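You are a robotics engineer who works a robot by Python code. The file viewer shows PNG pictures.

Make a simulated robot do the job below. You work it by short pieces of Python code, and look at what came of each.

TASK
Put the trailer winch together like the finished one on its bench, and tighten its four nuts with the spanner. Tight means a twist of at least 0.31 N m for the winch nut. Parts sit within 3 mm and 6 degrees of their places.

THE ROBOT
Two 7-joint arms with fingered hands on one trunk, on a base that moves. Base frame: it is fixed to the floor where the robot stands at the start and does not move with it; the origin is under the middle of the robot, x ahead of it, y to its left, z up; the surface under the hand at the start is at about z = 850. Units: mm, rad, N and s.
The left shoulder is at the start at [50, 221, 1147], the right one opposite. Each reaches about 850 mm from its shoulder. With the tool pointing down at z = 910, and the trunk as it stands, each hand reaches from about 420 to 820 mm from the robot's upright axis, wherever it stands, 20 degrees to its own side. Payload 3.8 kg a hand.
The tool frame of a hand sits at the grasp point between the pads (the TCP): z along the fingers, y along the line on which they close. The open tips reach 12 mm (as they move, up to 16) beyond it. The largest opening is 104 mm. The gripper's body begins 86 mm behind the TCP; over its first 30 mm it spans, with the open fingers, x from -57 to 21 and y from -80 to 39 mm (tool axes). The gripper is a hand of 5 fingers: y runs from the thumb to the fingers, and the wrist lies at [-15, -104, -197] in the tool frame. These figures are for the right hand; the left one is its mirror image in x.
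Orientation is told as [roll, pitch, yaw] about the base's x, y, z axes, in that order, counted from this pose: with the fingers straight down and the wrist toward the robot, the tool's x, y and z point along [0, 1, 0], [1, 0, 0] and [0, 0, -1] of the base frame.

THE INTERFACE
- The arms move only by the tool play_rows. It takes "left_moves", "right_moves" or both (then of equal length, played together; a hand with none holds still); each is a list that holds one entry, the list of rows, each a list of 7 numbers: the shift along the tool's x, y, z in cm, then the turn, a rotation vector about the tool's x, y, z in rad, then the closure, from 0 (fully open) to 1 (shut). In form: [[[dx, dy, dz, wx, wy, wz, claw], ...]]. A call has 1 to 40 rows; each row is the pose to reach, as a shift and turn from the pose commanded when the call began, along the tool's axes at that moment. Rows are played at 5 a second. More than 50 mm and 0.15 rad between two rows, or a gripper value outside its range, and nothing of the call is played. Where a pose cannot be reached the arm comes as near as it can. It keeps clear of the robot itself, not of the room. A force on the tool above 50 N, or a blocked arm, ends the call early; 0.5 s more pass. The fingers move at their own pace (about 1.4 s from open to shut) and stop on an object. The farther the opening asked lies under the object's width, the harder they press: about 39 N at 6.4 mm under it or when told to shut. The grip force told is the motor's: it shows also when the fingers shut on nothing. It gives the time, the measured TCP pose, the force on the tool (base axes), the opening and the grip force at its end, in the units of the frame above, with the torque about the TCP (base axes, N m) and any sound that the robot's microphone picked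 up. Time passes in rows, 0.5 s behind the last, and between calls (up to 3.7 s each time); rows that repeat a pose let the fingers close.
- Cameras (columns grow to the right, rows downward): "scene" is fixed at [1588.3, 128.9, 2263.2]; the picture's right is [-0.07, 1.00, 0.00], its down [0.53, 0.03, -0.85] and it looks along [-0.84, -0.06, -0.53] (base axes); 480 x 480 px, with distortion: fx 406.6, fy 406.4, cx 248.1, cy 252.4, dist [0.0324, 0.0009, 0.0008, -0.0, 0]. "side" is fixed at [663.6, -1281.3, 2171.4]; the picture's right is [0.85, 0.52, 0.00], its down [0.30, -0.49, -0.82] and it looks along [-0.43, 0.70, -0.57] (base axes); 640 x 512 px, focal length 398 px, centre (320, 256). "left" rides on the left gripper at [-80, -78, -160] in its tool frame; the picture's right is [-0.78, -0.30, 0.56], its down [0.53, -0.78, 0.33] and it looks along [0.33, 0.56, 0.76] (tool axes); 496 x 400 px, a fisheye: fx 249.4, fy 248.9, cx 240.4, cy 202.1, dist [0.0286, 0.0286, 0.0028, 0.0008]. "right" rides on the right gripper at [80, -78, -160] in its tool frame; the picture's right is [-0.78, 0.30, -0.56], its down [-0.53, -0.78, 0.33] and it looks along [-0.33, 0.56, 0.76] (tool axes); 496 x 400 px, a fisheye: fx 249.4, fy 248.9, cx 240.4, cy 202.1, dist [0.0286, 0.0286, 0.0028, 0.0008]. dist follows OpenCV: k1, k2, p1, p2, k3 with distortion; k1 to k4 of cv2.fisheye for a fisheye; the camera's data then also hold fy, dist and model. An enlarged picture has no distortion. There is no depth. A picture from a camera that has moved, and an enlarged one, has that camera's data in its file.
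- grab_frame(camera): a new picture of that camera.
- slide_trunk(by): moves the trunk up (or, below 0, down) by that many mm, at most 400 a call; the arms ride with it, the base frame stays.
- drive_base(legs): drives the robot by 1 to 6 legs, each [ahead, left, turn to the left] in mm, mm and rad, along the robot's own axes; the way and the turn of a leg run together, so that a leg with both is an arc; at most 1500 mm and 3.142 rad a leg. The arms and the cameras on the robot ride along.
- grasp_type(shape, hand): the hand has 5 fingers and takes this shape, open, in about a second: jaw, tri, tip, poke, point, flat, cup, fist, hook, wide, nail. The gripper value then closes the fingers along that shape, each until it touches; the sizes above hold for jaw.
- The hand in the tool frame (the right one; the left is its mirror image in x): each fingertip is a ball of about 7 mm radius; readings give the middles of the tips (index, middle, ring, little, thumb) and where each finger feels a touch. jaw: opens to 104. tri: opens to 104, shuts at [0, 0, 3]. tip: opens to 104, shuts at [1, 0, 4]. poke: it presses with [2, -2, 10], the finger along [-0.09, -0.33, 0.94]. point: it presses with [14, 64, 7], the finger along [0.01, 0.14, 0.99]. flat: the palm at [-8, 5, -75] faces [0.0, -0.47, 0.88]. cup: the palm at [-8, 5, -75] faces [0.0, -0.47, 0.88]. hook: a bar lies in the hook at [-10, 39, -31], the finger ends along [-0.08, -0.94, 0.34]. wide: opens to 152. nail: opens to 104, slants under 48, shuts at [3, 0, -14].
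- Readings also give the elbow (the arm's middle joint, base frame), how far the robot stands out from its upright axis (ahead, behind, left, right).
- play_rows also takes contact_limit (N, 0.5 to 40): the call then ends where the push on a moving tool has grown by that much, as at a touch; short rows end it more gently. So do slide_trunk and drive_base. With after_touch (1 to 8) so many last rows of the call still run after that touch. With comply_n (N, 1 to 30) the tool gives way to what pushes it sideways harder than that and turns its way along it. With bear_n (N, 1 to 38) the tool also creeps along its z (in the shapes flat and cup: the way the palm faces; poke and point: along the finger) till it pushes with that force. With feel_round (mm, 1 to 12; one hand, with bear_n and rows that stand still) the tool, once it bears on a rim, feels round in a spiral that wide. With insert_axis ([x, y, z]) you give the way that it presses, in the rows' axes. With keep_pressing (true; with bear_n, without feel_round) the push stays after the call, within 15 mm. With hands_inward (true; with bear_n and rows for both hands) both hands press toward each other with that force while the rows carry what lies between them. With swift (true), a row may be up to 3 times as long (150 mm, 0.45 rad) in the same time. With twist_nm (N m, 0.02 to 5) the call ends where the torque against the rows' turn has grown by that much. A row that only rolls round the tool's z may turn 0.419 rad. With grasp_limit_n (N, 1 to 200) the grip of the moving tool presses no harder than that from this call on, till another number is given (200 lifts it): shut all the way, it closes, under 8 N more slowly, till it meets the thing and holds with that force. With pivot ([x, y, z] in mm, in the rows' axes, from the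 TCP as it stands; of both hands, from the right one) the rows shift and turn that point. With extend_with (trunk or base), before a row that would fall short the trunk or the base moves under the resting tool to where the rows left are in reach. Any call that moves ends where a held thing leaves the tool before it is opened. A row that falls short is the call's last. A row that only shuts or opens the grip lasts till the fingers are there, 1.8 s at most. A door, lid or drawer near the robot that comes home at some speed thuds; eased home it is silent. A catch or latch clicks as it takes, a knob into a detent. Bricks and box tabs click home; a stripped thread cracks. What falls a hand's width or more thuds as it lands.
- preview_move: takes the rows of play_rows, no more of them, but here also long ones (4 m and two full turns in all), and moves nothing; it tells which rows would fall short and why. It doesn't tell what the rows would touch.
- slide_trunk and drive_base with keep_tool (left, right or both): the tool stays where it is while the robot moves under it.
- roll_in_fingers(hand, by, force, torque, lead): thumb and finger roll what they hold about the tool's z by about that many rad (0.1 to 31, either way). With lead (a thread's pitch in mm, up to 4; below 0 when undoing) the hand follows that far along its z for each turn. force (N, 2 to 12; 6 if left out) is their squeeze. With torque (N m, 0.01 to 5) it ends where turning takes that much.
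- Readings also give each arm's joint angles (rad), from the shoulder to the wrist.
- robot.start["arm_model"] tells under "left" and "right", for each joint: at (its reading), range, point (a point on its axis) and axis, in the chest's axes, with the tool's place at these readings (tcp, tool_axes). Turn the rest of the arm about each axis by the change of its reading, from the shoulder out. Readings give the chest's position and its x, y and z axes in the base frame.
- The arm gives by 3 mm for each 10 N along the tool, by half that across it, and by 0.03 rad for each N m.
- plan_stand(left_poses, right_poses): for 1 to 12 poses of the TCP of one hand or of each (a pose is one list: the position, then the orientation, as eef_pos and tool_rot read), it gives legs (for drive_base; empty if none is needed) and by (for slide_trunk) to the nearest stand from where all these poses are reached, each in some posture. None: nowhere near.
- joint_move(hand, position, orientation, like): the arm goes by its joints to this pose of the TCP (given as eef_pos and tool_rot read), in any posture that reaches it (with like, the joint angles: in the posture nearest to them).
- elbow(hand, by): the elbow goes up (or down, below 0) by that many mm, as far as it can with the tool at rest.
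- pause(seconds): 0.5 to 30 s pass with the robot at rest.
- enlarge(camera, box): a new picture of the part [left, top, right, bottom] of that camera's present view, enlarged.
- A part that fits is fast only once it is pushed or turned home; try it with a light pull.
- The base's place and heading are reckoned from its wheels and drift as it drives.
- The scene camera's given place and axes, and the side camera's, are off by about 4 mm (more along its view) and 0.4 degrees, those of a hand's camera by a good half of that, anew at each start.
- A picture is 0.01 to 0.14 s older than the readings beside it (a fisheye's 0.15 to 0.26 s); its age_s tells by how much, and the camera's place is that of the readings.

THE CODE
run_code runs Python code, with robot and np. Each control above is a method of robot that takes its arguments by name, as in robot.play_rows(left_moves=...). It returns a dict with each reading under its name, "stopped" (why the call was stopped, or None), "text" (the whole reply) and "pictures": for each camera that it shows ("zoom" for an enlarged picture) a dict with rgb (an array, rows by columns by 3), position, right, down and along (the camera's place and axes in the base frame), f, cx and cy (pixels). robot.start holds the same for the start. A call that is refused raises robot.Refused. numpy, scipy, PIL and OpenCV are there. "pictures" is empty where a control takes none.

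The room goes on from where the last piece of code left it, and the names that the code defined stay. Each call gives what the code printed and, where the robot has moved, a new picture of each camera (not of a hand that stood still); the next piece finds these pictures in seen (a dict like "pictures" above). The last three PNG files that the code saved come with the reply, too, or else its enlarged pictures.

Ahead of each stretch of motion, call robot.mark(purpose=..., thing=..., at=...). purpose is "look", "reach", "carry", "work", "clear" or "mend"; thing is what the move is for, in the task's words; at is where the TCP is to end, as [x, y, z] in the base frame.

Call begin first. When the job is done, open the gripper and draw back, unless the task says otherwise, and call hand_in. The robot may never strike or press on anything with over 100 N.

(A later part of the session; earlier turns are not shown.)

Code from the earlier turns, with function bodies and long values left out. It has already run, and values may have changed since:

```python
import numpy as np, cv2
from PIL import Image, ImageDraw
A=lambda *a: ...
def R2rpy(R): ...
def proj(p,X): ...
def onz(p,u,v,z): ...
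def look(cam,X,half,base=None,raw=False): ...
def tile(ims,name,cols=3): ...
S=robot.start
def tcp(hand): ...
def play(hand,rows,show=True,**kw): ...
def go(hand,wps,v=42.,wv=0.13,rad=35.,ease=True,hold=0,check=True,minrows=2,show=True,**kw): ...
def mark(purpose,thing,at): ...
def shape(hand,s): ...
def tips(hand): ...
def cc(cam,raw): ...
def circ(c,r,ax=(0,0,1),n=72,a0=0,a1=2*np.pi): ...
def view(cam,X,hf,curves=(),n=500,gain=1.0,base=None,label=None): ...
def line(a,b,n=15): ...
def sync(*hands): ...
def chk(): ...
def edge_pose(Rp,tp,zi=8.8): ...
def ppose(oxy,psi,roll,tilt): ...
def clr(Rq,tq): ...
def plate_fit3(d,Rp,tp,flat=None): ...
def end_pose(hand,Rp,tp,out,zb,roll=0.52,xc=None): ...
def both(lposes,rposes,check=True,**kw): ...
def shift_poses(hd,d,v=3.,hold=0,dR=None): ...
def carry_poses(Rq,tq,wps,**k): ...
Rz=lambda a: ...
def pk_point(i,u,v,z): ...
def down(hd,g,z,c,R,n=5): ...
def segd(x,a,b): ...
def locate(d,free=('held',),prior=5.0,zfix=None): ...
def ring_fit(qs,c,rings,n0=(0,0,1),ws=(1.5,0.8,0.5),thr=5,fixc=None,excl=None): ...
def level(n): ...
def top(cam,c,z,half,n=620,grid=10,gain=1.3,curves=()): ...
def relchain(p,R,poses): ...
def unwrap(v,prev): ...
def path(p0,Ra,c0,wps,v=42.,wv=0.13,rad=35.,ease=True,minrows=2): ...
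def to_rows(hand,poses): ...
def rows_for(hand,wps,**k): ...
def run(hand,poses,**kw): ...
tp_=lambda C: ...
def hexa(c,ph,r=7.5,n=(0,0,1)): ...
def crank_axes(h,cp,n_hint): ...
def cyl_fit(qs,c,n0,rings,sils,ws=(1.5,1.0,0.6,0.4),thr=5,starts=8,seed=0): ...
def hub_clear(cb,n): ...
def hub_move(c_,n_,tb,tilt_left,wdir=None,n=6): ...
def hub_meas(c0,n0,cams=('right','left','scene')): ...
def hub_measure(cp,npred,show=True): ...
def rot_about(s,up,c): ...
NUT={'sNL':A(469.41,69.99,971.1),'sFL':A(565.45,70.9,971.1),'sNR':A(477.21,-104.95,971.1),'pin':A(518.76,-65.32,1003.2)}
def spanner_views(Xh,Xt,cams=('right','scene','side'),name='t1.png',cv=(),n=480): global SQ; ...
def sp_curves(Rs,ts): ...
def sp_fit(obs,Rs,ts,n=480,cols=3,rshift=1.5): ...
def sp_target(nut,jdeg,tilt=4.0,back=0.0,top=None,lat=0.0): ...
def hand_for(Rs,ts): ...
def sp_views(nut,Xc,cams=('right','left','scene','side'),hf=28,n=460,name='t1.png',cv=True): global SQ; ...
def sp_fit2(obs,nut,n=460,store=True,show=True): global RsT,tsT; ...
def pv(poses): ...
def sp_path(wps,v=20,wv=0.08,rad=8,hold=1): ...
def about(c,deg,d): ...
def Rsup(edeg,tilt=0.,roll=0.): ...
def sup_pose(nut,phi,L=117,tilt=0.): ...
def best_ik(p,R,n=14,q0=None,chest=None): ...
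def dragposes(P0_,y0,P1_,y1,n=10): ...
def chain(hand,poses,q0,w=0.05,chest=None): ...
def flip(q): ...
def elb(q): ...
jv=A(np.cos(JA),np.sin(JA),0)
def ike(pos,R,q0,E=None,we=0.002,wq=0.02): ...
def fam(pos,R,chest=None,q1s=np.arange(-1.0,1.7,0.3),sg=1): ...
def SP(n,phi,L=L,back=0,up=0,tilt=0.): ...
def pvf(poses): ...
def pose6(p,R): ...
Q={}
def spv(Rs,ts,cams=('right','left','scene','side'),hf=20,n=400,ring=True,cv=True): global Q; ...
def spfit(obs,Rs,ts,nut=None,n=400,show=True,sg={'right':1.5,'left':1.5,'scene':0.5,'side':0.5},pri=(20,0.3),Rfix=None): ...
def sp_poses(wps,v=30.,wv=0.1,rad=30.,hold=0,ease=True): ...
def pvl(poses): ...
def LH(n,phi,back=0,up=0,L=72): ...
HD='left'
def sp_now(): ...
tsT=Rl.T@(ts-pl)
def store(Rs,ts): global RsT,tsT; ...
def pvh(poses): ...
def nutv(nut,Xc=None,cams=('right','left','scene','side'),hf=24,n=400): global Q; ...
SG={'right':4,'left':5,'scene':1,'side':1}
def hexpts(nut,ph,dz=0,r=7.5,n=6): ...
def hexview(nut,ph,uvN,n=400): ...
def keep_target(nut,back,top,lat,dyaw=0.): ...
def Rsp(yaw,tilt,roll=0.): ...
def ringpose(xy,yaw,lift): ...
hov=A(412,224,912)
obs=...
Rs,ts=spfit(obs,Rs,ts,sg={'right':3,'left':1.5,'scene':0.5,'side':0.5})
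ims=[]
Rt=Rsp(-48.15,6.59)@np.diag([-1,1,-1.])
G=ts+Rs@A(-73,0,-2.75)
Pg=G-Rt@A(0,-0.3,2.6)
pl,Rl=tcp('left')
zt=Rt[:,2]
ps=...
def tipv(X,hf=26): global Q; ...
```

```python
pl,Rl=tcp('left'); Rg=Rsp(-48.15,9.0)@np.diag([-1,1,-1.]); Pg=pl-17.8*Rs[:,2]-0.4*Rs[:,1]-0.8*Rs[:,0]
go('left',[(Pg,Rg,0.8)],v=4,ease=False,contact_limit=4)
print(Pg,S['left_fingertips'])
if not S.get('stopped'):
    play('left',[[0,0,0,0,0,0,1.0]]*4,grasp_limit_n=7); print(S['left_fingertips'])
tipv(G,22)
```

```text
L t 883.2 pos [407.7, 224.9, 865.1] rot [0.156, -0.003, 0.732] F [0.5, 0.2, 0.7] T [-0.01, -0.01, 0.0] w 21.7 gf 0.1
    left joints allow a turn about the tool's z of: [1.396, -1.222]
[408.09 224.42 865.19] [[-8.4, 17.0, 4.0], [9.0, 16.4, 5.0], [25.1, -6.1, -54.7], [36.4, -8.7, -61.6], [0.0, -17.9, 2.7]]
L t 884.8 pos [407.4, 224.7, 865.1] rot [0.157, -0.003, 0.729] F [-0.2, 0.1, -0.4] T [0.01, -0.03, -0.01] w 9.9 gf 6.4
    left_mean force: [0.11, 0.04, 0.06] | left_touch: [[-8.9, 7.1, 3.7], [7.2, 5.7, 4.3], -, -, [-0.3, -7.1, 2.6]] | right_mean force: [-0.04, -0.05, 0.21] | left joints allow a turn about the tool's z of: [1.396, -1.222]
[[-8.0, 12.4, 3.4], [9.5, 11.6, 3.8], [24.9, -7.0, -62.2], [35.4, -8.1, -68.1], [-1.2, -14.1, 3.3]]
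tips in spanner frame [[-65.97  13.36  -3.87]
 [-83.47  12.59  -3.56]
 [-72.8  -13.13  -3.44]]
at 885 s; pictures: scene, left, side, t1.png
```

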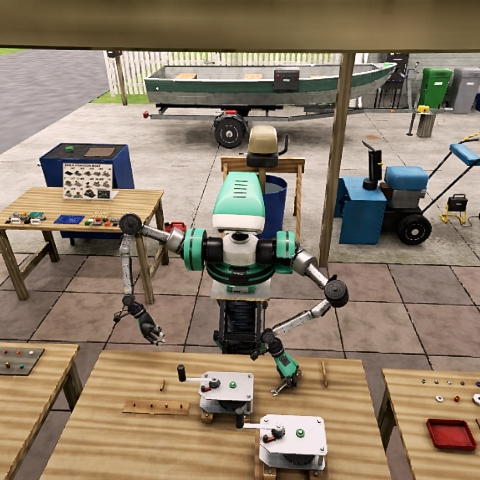

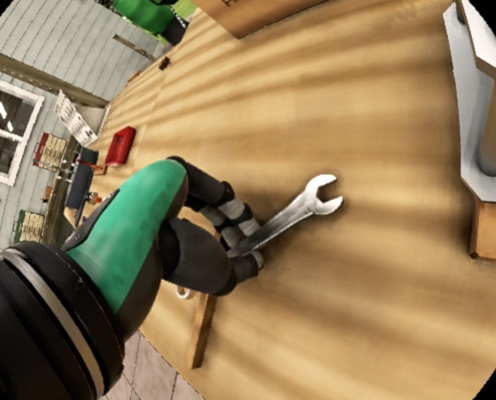

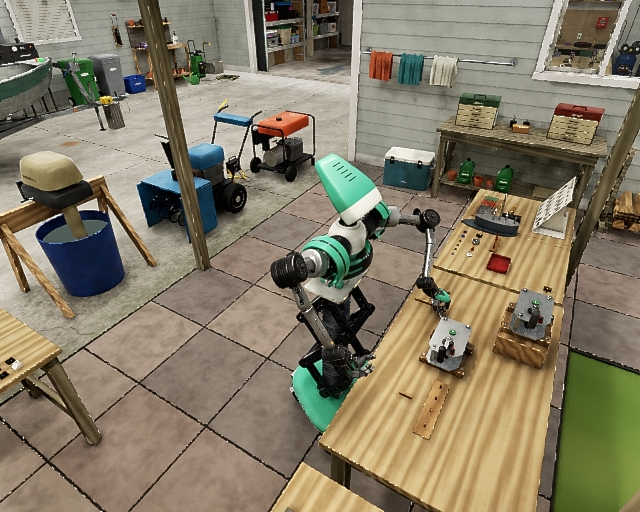

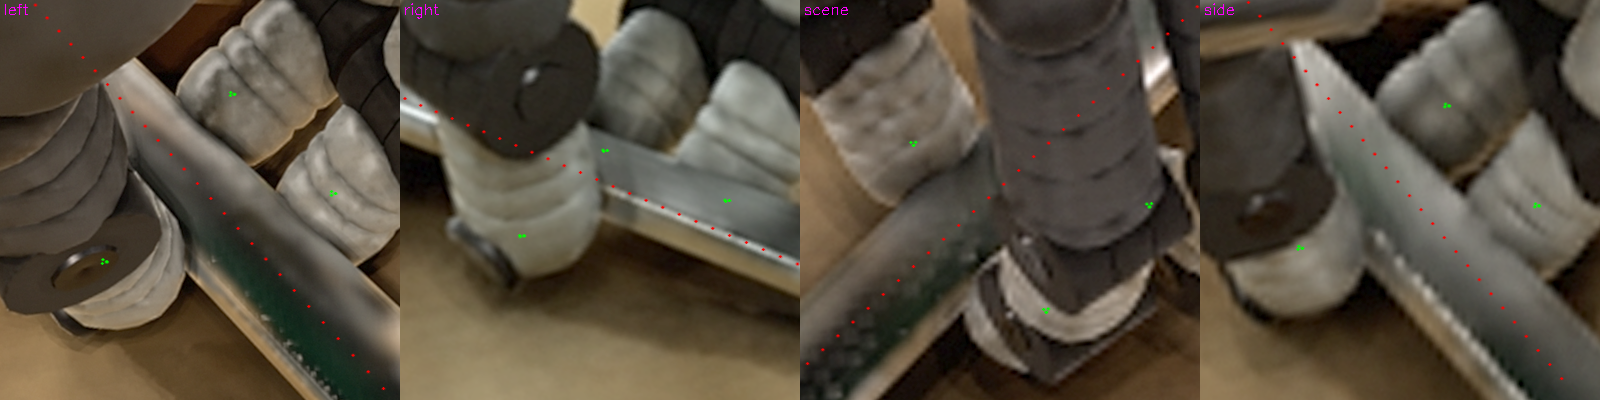

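```python
pl,Rl=tcp('left'); store(Rs,ts)
mark('carry','spanner',pl+[0,0,14])
run('left',[(pl,Rl,1.0)]*3+[(pl+[0,0,z],Rl,1.0) for z in (3,7,11,14,14,14,14,14)],grasp_limit_n=10); print(S['left_fingertips'])
sync('left'); spv(*sp_now(),hf=24)
```

```text
in hand: jaw [-73.78  -0.88  -3.1 ] ZYX [ 0.08 -2.31  0.11] pinch in spanner [-69.38   0.12  -3.65]
L t 887.3 pos [407.6, 224.8, 879.0] rot [0.157, -0.003, 0.729] F [-0.6, -0.3, -1.3] T [0.0, -0.01, 0.0] w 8.5 gf 10.2
    left_mean force: [-0.15, 0.04, -0.49] | left_touch: [[-9.4, 7.0, 4.4], [9.0, 5.8, 4.1], -, -, [0.1, -7.2, 3.3]] | right_mean force: [0.09, -0.08, 0.32] | left joints allow a turn about the tool's z of: [1.571, -1.222]
[[-8.0, 12.4, 3.4], [9.5, 11.6, 3.8], [25.4, -4.3, -65.5], [36.1, -6.2, -70.5], [-1.4, -13.2, 2.9]]
at 887 s; pictures: scene, left, side, t1.png
```

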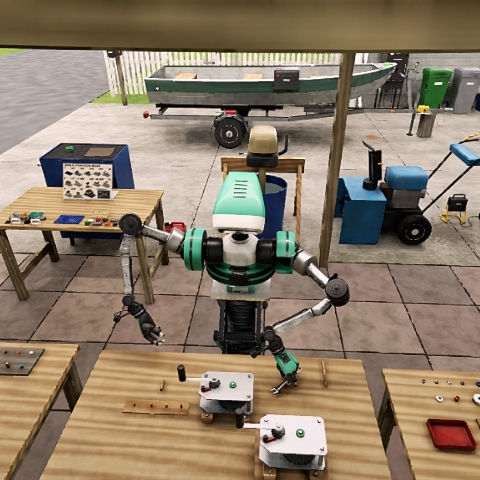

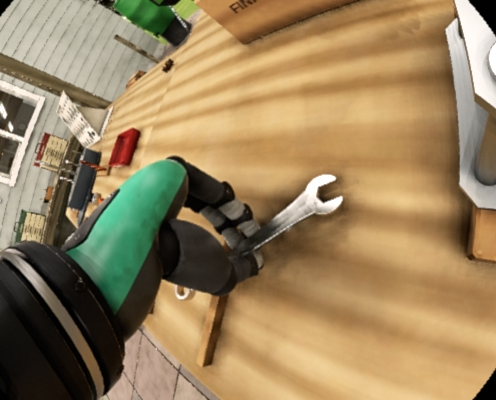

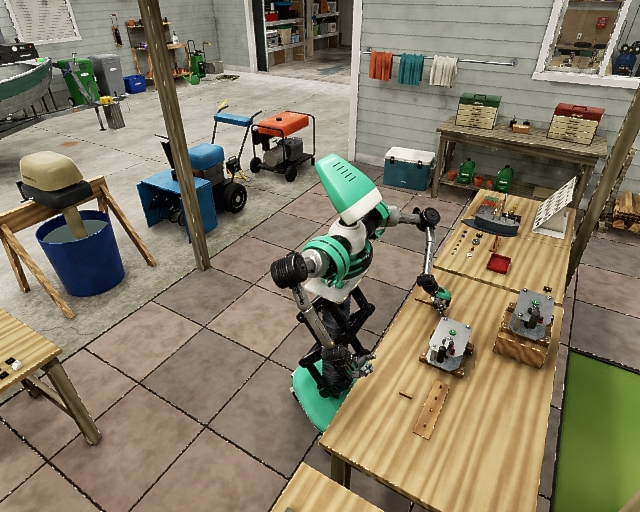

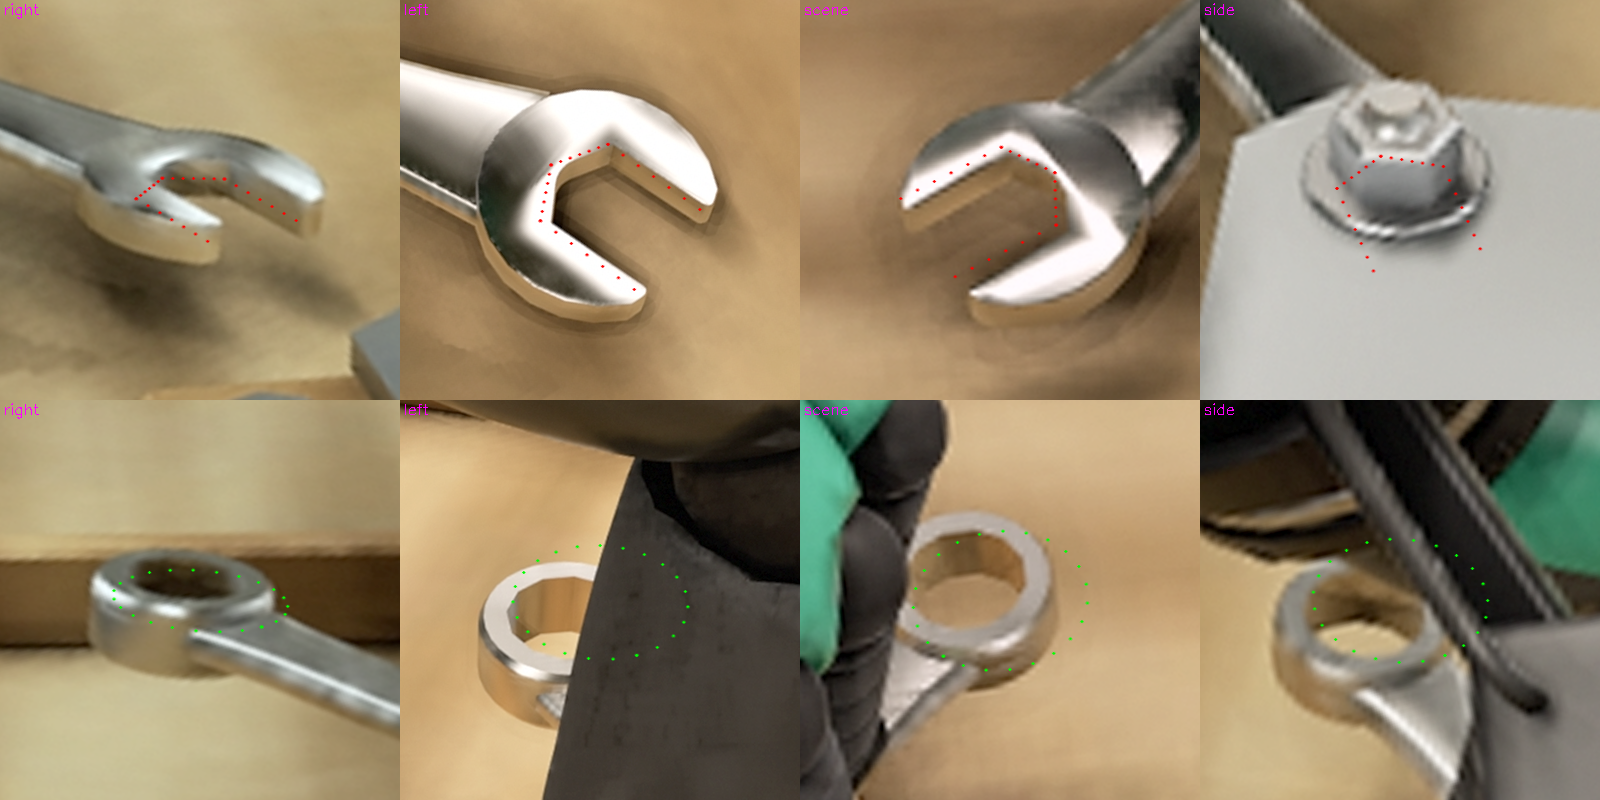

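```python
obs={'right':{'A':(301,203),'C':(226,160),'B':(219,226),'R':(181,576)},
 'left':{'A':(711,208),'C':(612,145),'E':(559,180),'D':(553,224),'B':(645,290)},
 'scene':{'B':(905,208),'D':(1011,151),'E':(1062,180),'A':(971,293),'R':(968,579)},
 'side':{'R':(1360,617)}}
Rs,ts=spfit(obs,*sp_now(),sg={'right':3,'left':1.5,'scene':0.5,'side':0.5}) if ('ring','side') in Q else None; store(Rs,ts)
REFL=robot.enlarge(camera='left',box=[225,160,355,275])['pictures']['zoom']['rgb']
```

```text
jaw at [455.8  170.67 867.72] jaw dir,tilt(down+),roll [-61.07   7.54  -0.61] shank [-45.94   7.44   1.38] sd deg [0.44 0.48 0.27]
 res [ 0.7  0.9  2.9  2.2  3.8  2.3 12.   2.   1.1  2.8  2.5  0.7  3.5  0.6  0.7] view shifts [ 0.9 -3.5  1.6  0.1  0.1 -0.1 -0.1  0.3]
in hand: jaw [-73.28  -0.23  -1.07] ZYX [ 2.25 -1.51  0.77] pinch in spanner [-68.62   2.49  -2.45]
at 887 s; pictures: t2.png
```

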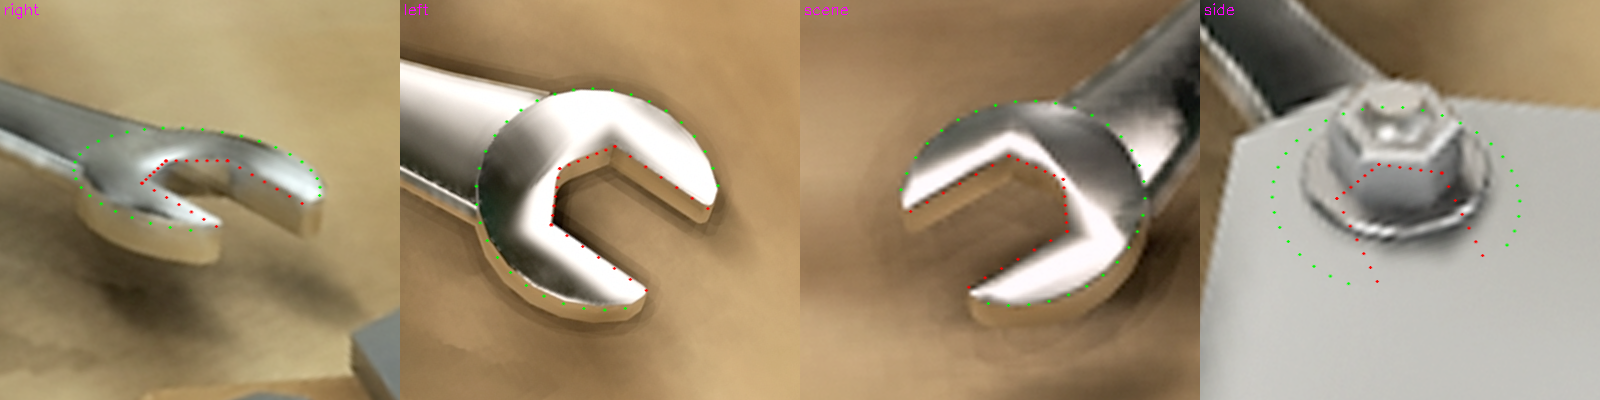

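```python
def tipT(nut,jd,a,l,dl=0.,tilt=2.0,dz=-0.7):
    """spanner pose whose jaw-tip middle lies a along and l across the nut's axis jd; jaw turned by dl"""
    R_,_=sp_target(nut,jd+dl,tilt=tilt); j=np.radians(jd); u=A(np.cos(j),np.sin(j),0); w=A(-np.sin(j),np.cos(j),0)
    t=nut+a*u+l*w-R_@(10*jv); t[2]=nut[2]+dz; return R_,t
nut=NUT['sNL']; jd=-53.5
Rs,ts=sp_now()
ps=sp_poses([(Rs,ts+[-8,-6,45]),tipT(nut,jd,-45,-3,3,dz=3),tipT(nut,jd,-12,-0.8,4,dz=0.8)],v=20,wv=0.05,rad=(30,25),hold=3); print(len(ps),pvh(ps)); print(A([q[0] for q in ps]).round(0).T)
mark('carry','spanner to the near-left nut',ps[-1][0]); run('left',ps); print(S['left_fingertips'])
sync('left'); nutv(nut,hf=26)
def slipv():
    im=robot.enlarge(camera='left',box=[225,160,355,275])['pictures']['zoom']['rgb']; tile([REFL,im],'t3.png',2)
slipv()
```

```text
13 every row is in reach
[[406. 404. 400. 395. 389. 384. 380. 386. 393. 397. 397. 397. 397.]
 [224. 222. 216. 206. 192. 178. 162. 145. 135. 131. 131. 131. 131.]
 [886. 900. 918. 933. 947. 959. 971. 976. 976. 975. 975. 975. 975.]]
L t 890.0 pos [395.7, 131.6, 974.7] rot [0.061, 0.009, 0.929] F [0.1, -0.3, -0.7] T [0.0, 0.02, 0.0] w 8.5 gf 9.7
    left_mean force: [-0.43, 0.14, -0.86] | left_touch: [[-8.8, 6.6, 3.9], [8.8, 6.2, 4.2], -, -, [-0.3, -7.6, 2.7]] | right_mean force: [0.03, 0.2, -0.06] | left joints allow a turn about the tool's z of: [5.061, -0.698]
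[[-8.0, 12.4, 3.4], [9.5, 11.6, 3.8], [25.4, -4.3, -65.5], [36.1, -6.2, -70.5], [-1.4, -13.2, 2.9]]
at 890 s; pictures: scene, left, side, t1.png, t3.png
```

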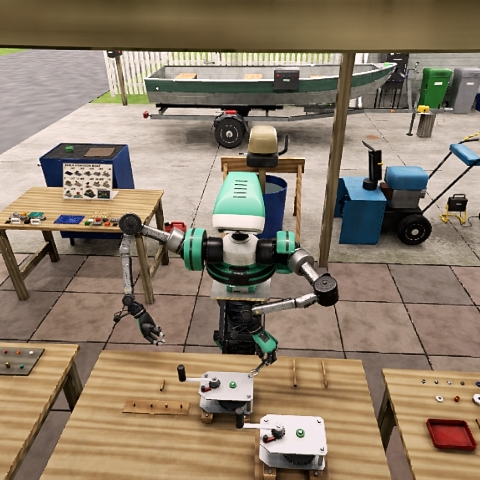

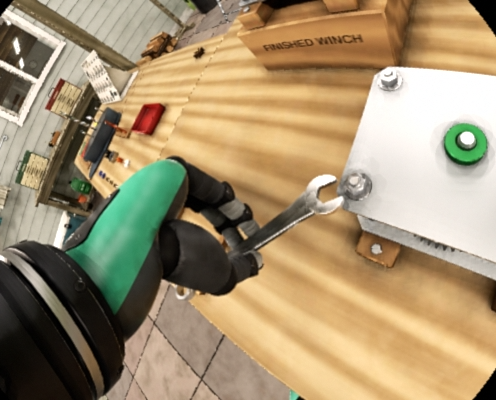

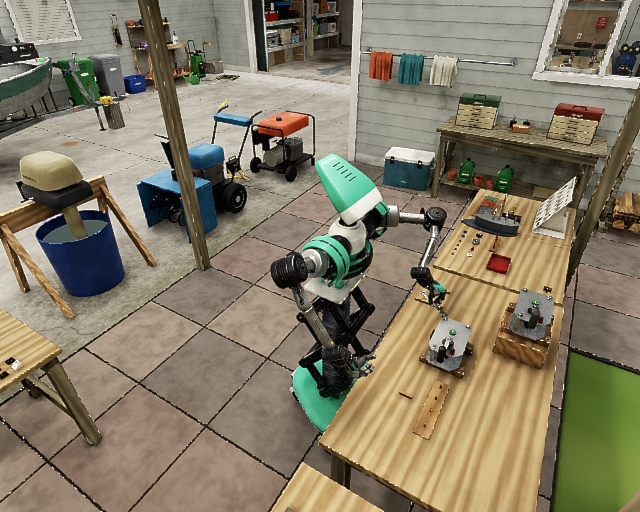

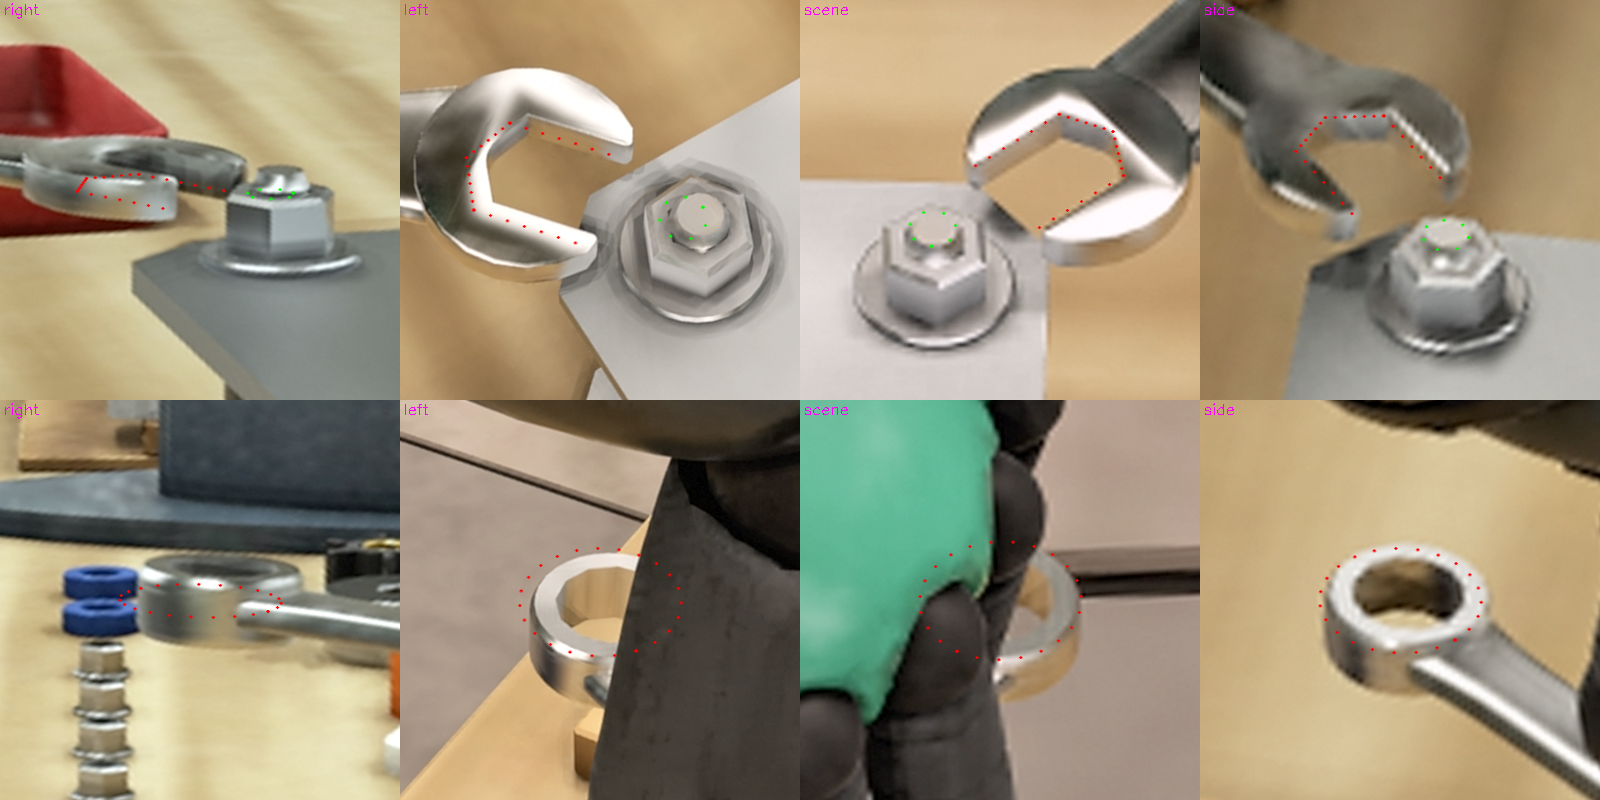

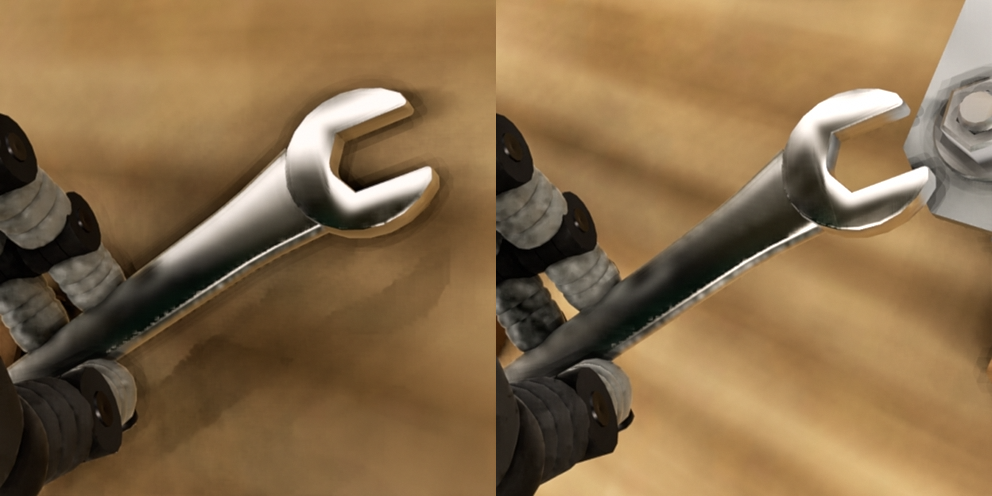

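```python
obs={'right':{'B':(177,178),'N':(282,172),'R':(220,568)},
 'left':{'A':(630,146),'C':(527,114),'D':(493,203),'B':(594,236),'N':(700,215)},
 'scene':{'B':(973,163),'D':(1061,115),'E':(1110,130),'C':(1124,178),'A':(1043,232),'N':(935,229)},
 'side':{'A':(1449,178),'C':(1392,111),'E':(1337,110),'D':(1308,146),'B':(1352,209),'N':(1445,234),'R':(1406,592)}}
def tiprep(nut,jd):
    Rs,ts=sp_now(); j=np.radians(jd); d=ts+Rs@(10*jv)-nut; jj=Rs@jv
    print('tips: along %.2f across %.2f, turned %.1f deg, top %.2f'%(d@A(np.cos(j),np.sin(j),0),d@A(-np.sin(j),np.cos(j),0),(np.degrees(np.arctan2(jj[1],jj[0]))-jd+180)%360-180,ts[2]-nut[2]))
Rs,ts=spfit(obs,*sp_now(),nut=nut,sg=SG); store(Rs,ts); tiprep(nut,jd)
```

```text
jaw at [455.57  86.89 972.76] jaw dir,tilt(down+),roll [-49.9    2.07  -0.21] shank [-34.89   2.05   0.34] sd deg [0.76 0.6  0.22]
 res [0.6 0.5 0.3 1.8 2.3 1.4 1.  0.7 1.8 0.6 2.3 1.3 2.6 0.9 2.9 0.1 2.  2.4 4.4 2.8 1.4] view shifts [ 1.5 -2.8  2.1 -0.3  0.2  0.3  0.6  0.1]
 along -21.84 across 0.30 top above nut top 1.66
in hand: jaw [-73.68   0.04  -2.1 ] ZYX [ 1.93 -1.41  0.74] pinch in spanner [-69.07   1.85  -3.57]
tips: along -11.85 across -0.45, turned 3.6 deg, top 1.66
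at 890 s; pictures: t2.png
```

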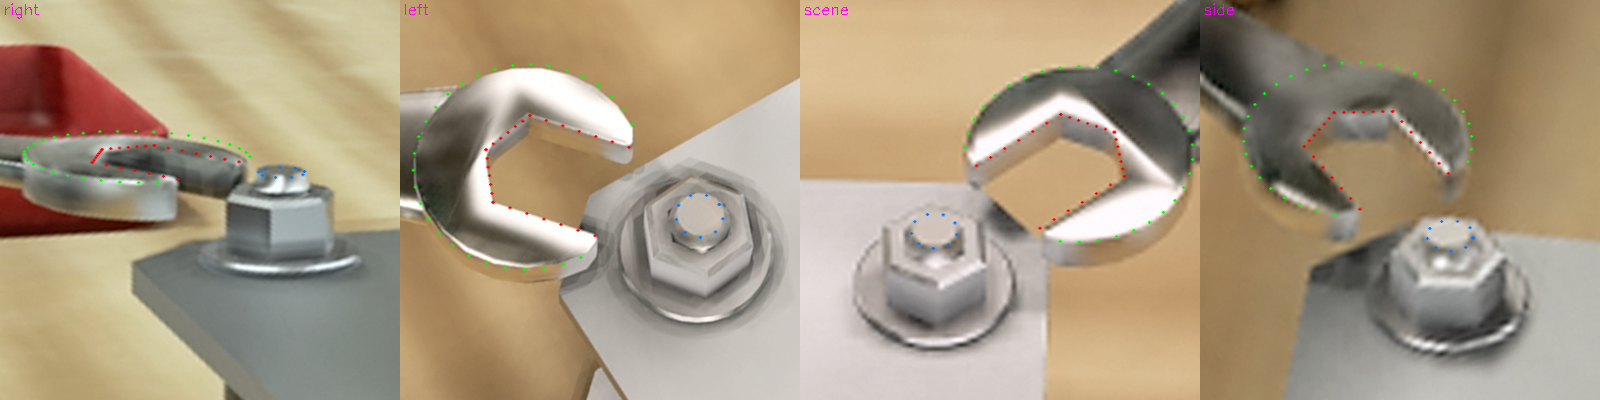

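```python
ENG=[(-10,-0.7,3.8,0.6),(-8,-0.8,4,-0.3),(-6,-0.8,4,-0.6),(-4.6,-0.8,4,-0.6),(-3.6,-0.8,4,-0.6),(-3.0,-0.3,4,-0.6),(-2.4,0.3,4,-0.6),(-1.6,0.8,3.5,-0.6),(-0.5,0.6,2.5,-0.6),(1,0.3,1.5,-0.6),(3,0.1,0.6,-0.6),(5,0,0,-0.6),(7,0,0,-0.6),(8.6,0,0,-0.6),(9.5,0,0,-0.6)]
def engage(nut,jd,seq=ENG,tilt=2.0,lim=5,hold=3):
    ps=[hand_for(*tipT(nut,jd,a,l,d,tilt,z))+(1.0,) for a,l,d,z in seq]; ps+=[ps[-1]]*hold
    return ps
ps=engage(nut,jd)
mark('work','spanner onto the near-left nut',ps[-1][0]); run('left',ps,contact_limit=5); print(S['left_fingertips'])
sync('left'); tiprep(nut,jd); nutv(nut,Xc=nut+[-2,3,0],hf=22); slipv()
```

```text
L t 891.8 pos [399.9, 123.8, 973.3] rot [0.06, 0.004, 0.939] F [0.7, -0.6, 0.1] T [0.03, 0.0, -0.02] w 8.8 gf 10.1
STOPPED: stopped in row 6 (left hand): the force on the tool changed by as much as was asked; the commanded pose now lies on the row's line, as far along as the tool got
    left_touch: [[-8.2, 7.1, 3.9], [8.1, 6.1, 4.0], -, -, [-0.4, -6.8, 2.3]] | left joints allow a turn about the tool's z of: [5.061, -0.698] | stopped in row 6 (left hand): the force on the tool changed by as much as was asked; the commanded pose now lies on the row's line, as far along as the tool got
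[[-8.3, 12.5, 4.4], [7.6, 11.4, 3.6], [25.4, -4.3, -65.5], [36.1, -6.2, -70.5], [-1.2, -12.4, 2.7]]
tips: along -4.10 across -0.69, turned 4.2 deg, top -0.79
at 892 s; pictures: scene, left, side, t1.png, t3.png
```

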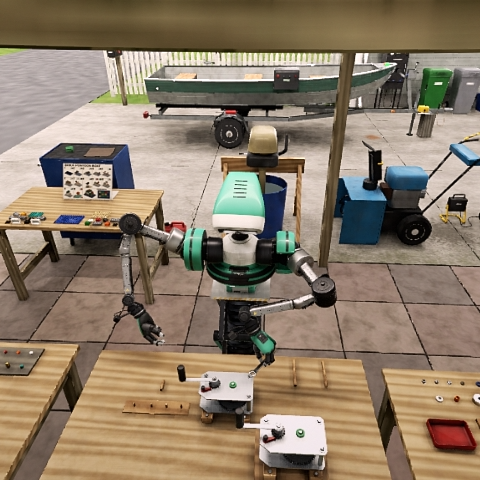

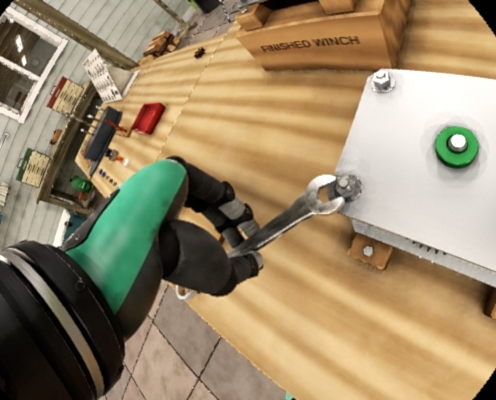

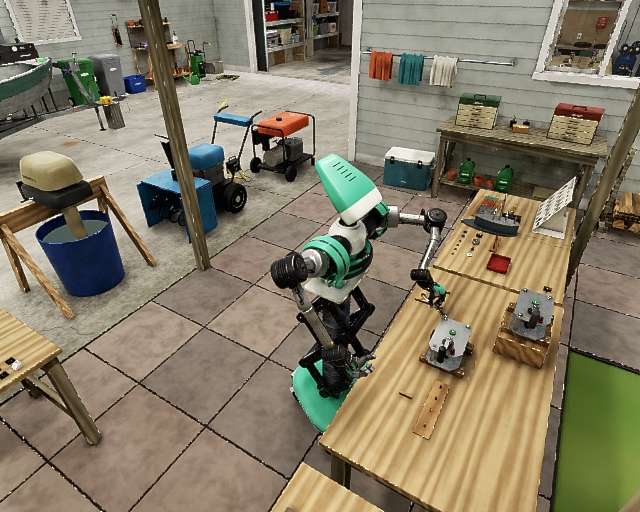

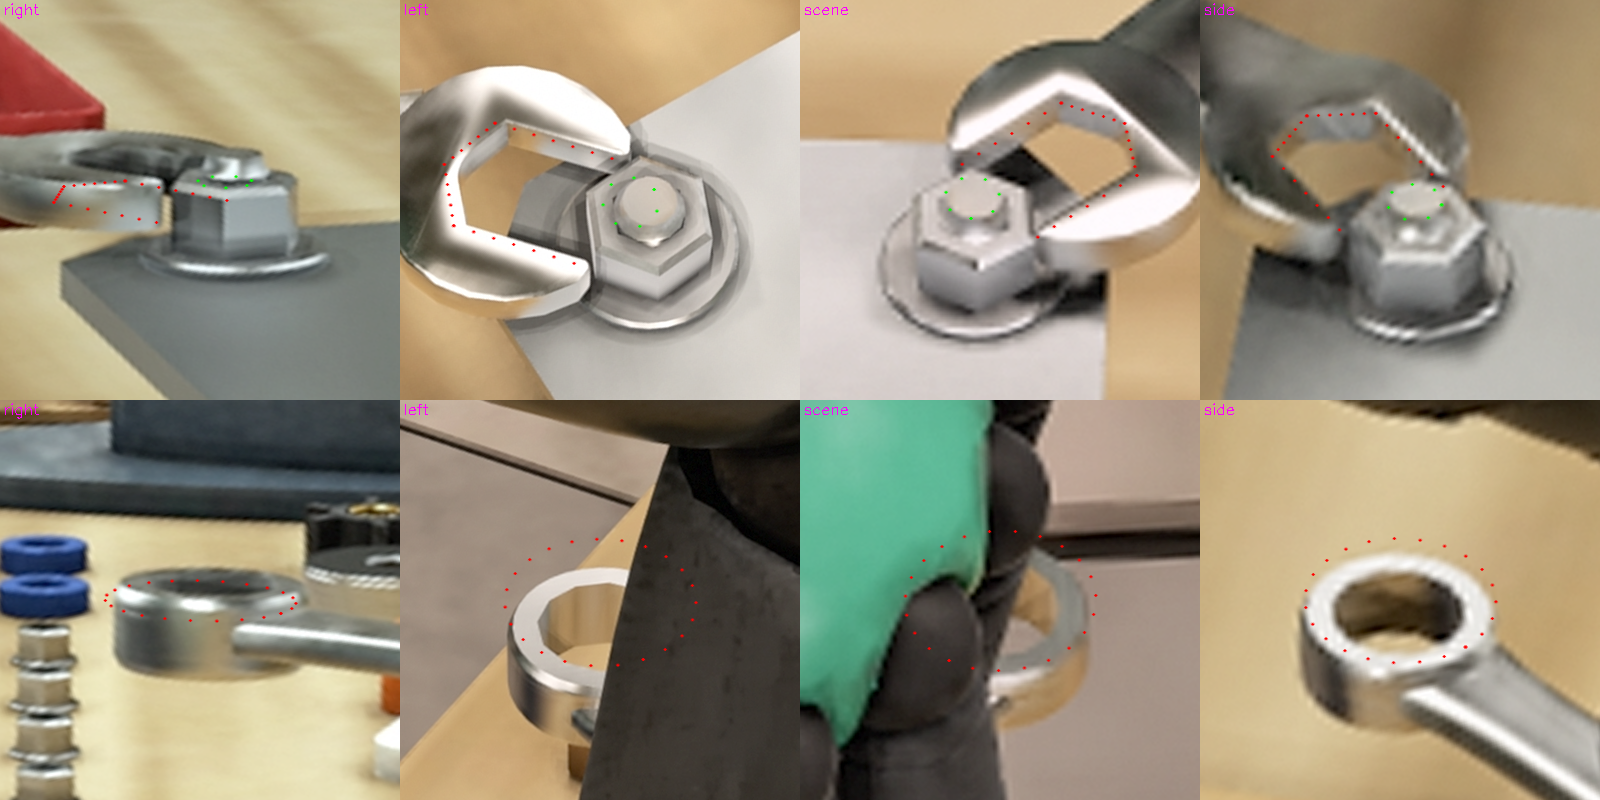

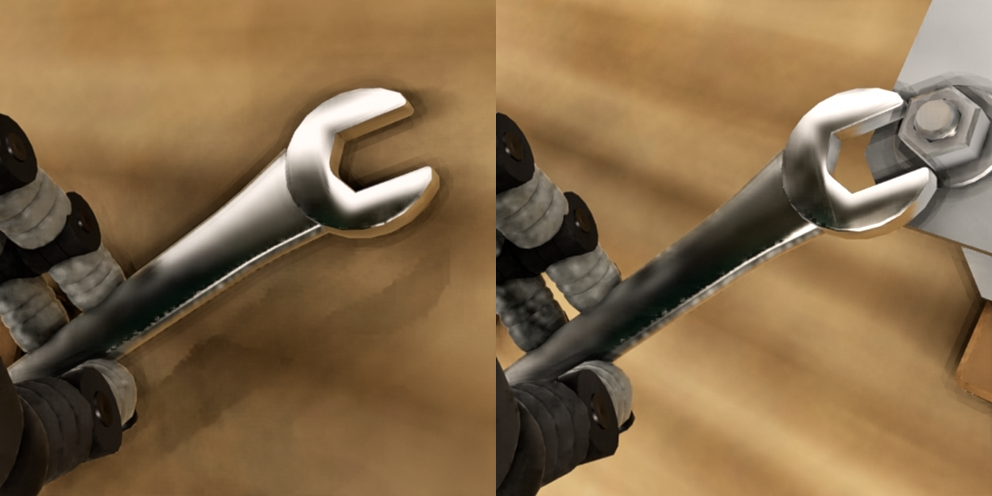

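```python
def planview(cam,nut,jd,z,uvN=None,half=16,n=800,grid=1.0,qN=None,name=None):
    """view rectified on the plane z, nut axis jd pointing up; shifted so that the stud top is pinned"""
    raw=look(cam,nut-5*A(np.cos(np.radians(jd)),np.sin(np.radians(jd)),0),half*1.5,None,raw=True); p=cc(cam,raw)
    o=np.zeros(3)
    if uvN is not None:
        q=qN or Q['head',cam]; o=onz(q,uvN[0]%400,uvN[1]%400,nut[2]+2.6)-(nut+[0,0,2.6])
    j=np.radians(jd); u=A(np.cos(j),np.sin(j),0); w=A(-np.sin(j),np.cos(j),0); s=2*half/n; ii=(np.arange(n)-(n-1)/2)*s
    C=A(nut[0],nut[1],z)+o-5*u; G=C-ii[:,None,None]*u-ii[None,:,None]*w
    uv=proj(p,G.reshape(-1,3)).astype(np.float32); im=np.ascontiguousarray(cv2.remap(raw['rgb'],uv[:,0].reshape(n,n),uv[:,1].reshape(n,n),cv2.INTER_CUBIC))
    def px(a,l): return (int(round((-l/s+(n-1)/2)*16)),int(round((-(a+5)/s+(n-1)/2)*16)))
    for l in (-6.5,6.5):
        for a in np.arange(-20,11,1.0): cv2.circle(im,px(a,l),20,(255,0,0),-1,cv2.LINE_AA,4)
    for a,l in [(7.5,0),(-7.5,0),(3.75,6.5),(3.75,-6.5),(-3.75,6.5),(-3.75,-6.5),(0,0)]: cv2.circle(im,px(a,l),40,(0,255,0),-1,cv2.LINE_AA,4)
    return im
im=planview('left',nut,jd,nut[2]-0.6,(649,202)); Image.fromarray(im).save('t3.png')
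ims=[view(c,nut+[-3,4,-2],13,[],n=520,gain=1.3)[0] for c in ('right','scene','side')]; tile(ims,'t2.png',3)
```

```text
at 892 s; pictures: t3.png, t2.png
```

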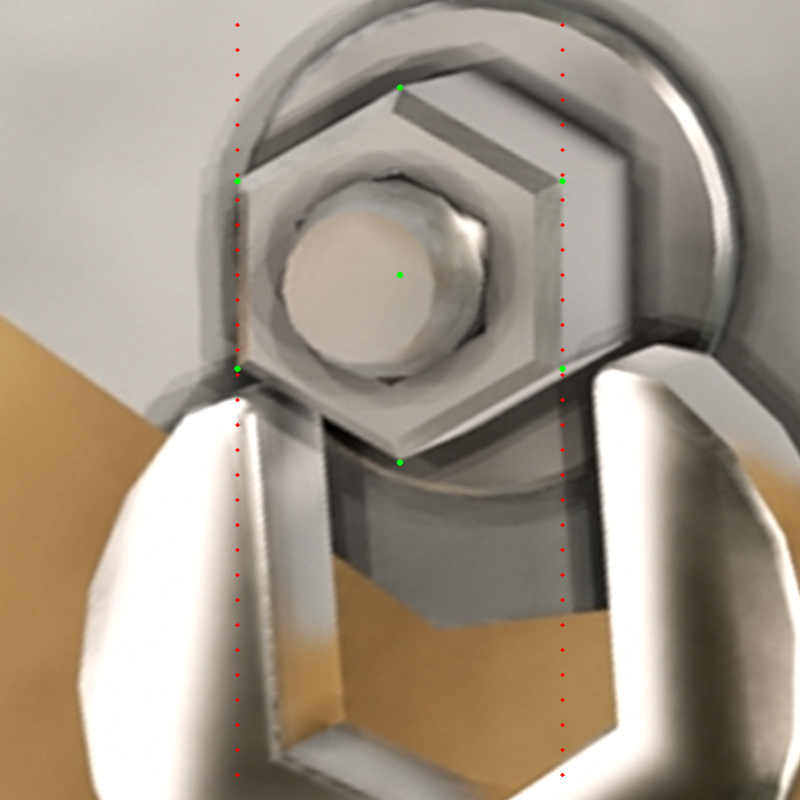

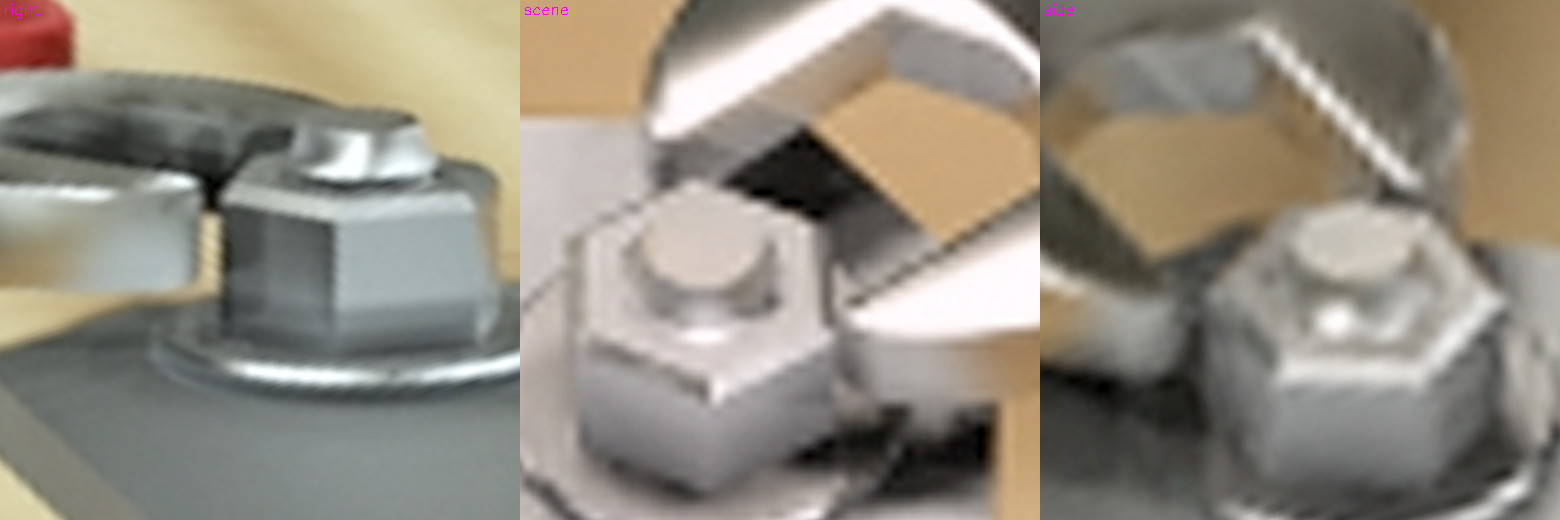

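```python
def settips(nut,jd,a,l,top):
    """correct the stored in-hand position so that the tips' middle reads a, l and the top height reads top"""
    global tsT
    Rs,ts=sp_now(); j=np.radians(jd); u=A(np.cos(j),np.sin(j),0); w=A(-np.sin(j),np.cos(j),0)
    t=nut+a*u+l*w-Rs@(10*jv); t[2]=nut[2]+top; p,R=tcp(HD); tsT=R.T@(t-p)
settips(nut,jd,-4.4,-1.35,0.2)
seq=[(-4.5,-0.6,4,-0.1),(-4.4,0.1,4,-0.4),(-3.9,0.3,3.8,-0.5),(-3.0,0.35,3.4,-0.5),(-1.9,0.3,2.8,-0.5),(-0.6,0.25,2.0,-0.5),(1,0.2,1.2,-0.5),(3,0.1,0.5,-0.5),(5,0,0,-0.5),(7,0,0,-0.5),(8.5,0,0,-0.5),(9.3,0,0,-0.5)]
ps=engage(nut,jd,seq)
run('left',ps,contact_limit=6); print(S['left_fingertips'])
sync('left'); tiprep(nut,jd); nutv(nut,Xc=nut+[-2,3,0],hf=22); slipv()
```

```text
L t 894.2 pos [405.2, 124.4, 971.1] rot [0.064, 0.008, 0.88] F [-2.3, 3.0, -1.6] T [0.03, 0.01, 0.03] w 8.0 gf 10.4
STOPPED: stopped in row 9 (left hand): the force on the tool changed by as much as was asked; the commanded pose now lies on the row's line, as far along as the tool got
    left_touch: [[-9.2, 6.7, 3.7], [7.4, 4.7, 4.4], -, -, [0.1, -6.8, 3.1]] | left joints allow a turn about the tool's z of: [4.887, -0.873] | stopped in row 9 (left hand): the force on the tool changed by as much as was asked; the commanded pose now lies on the row's line, as far along as the tool got
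[[-8.3, 12.5, 4.4], [8.0, 10.1, 4.2], [25.4, -4.3, -65.5], [36.1, -6.2, -70.5], [-0.5, -13.3, 3.3]]
tips: along -1.25 across -2.08, turned 0.8 deg, top -1.70
at 894 s; pictures: scene, left, side, t1.png, t3.png
```

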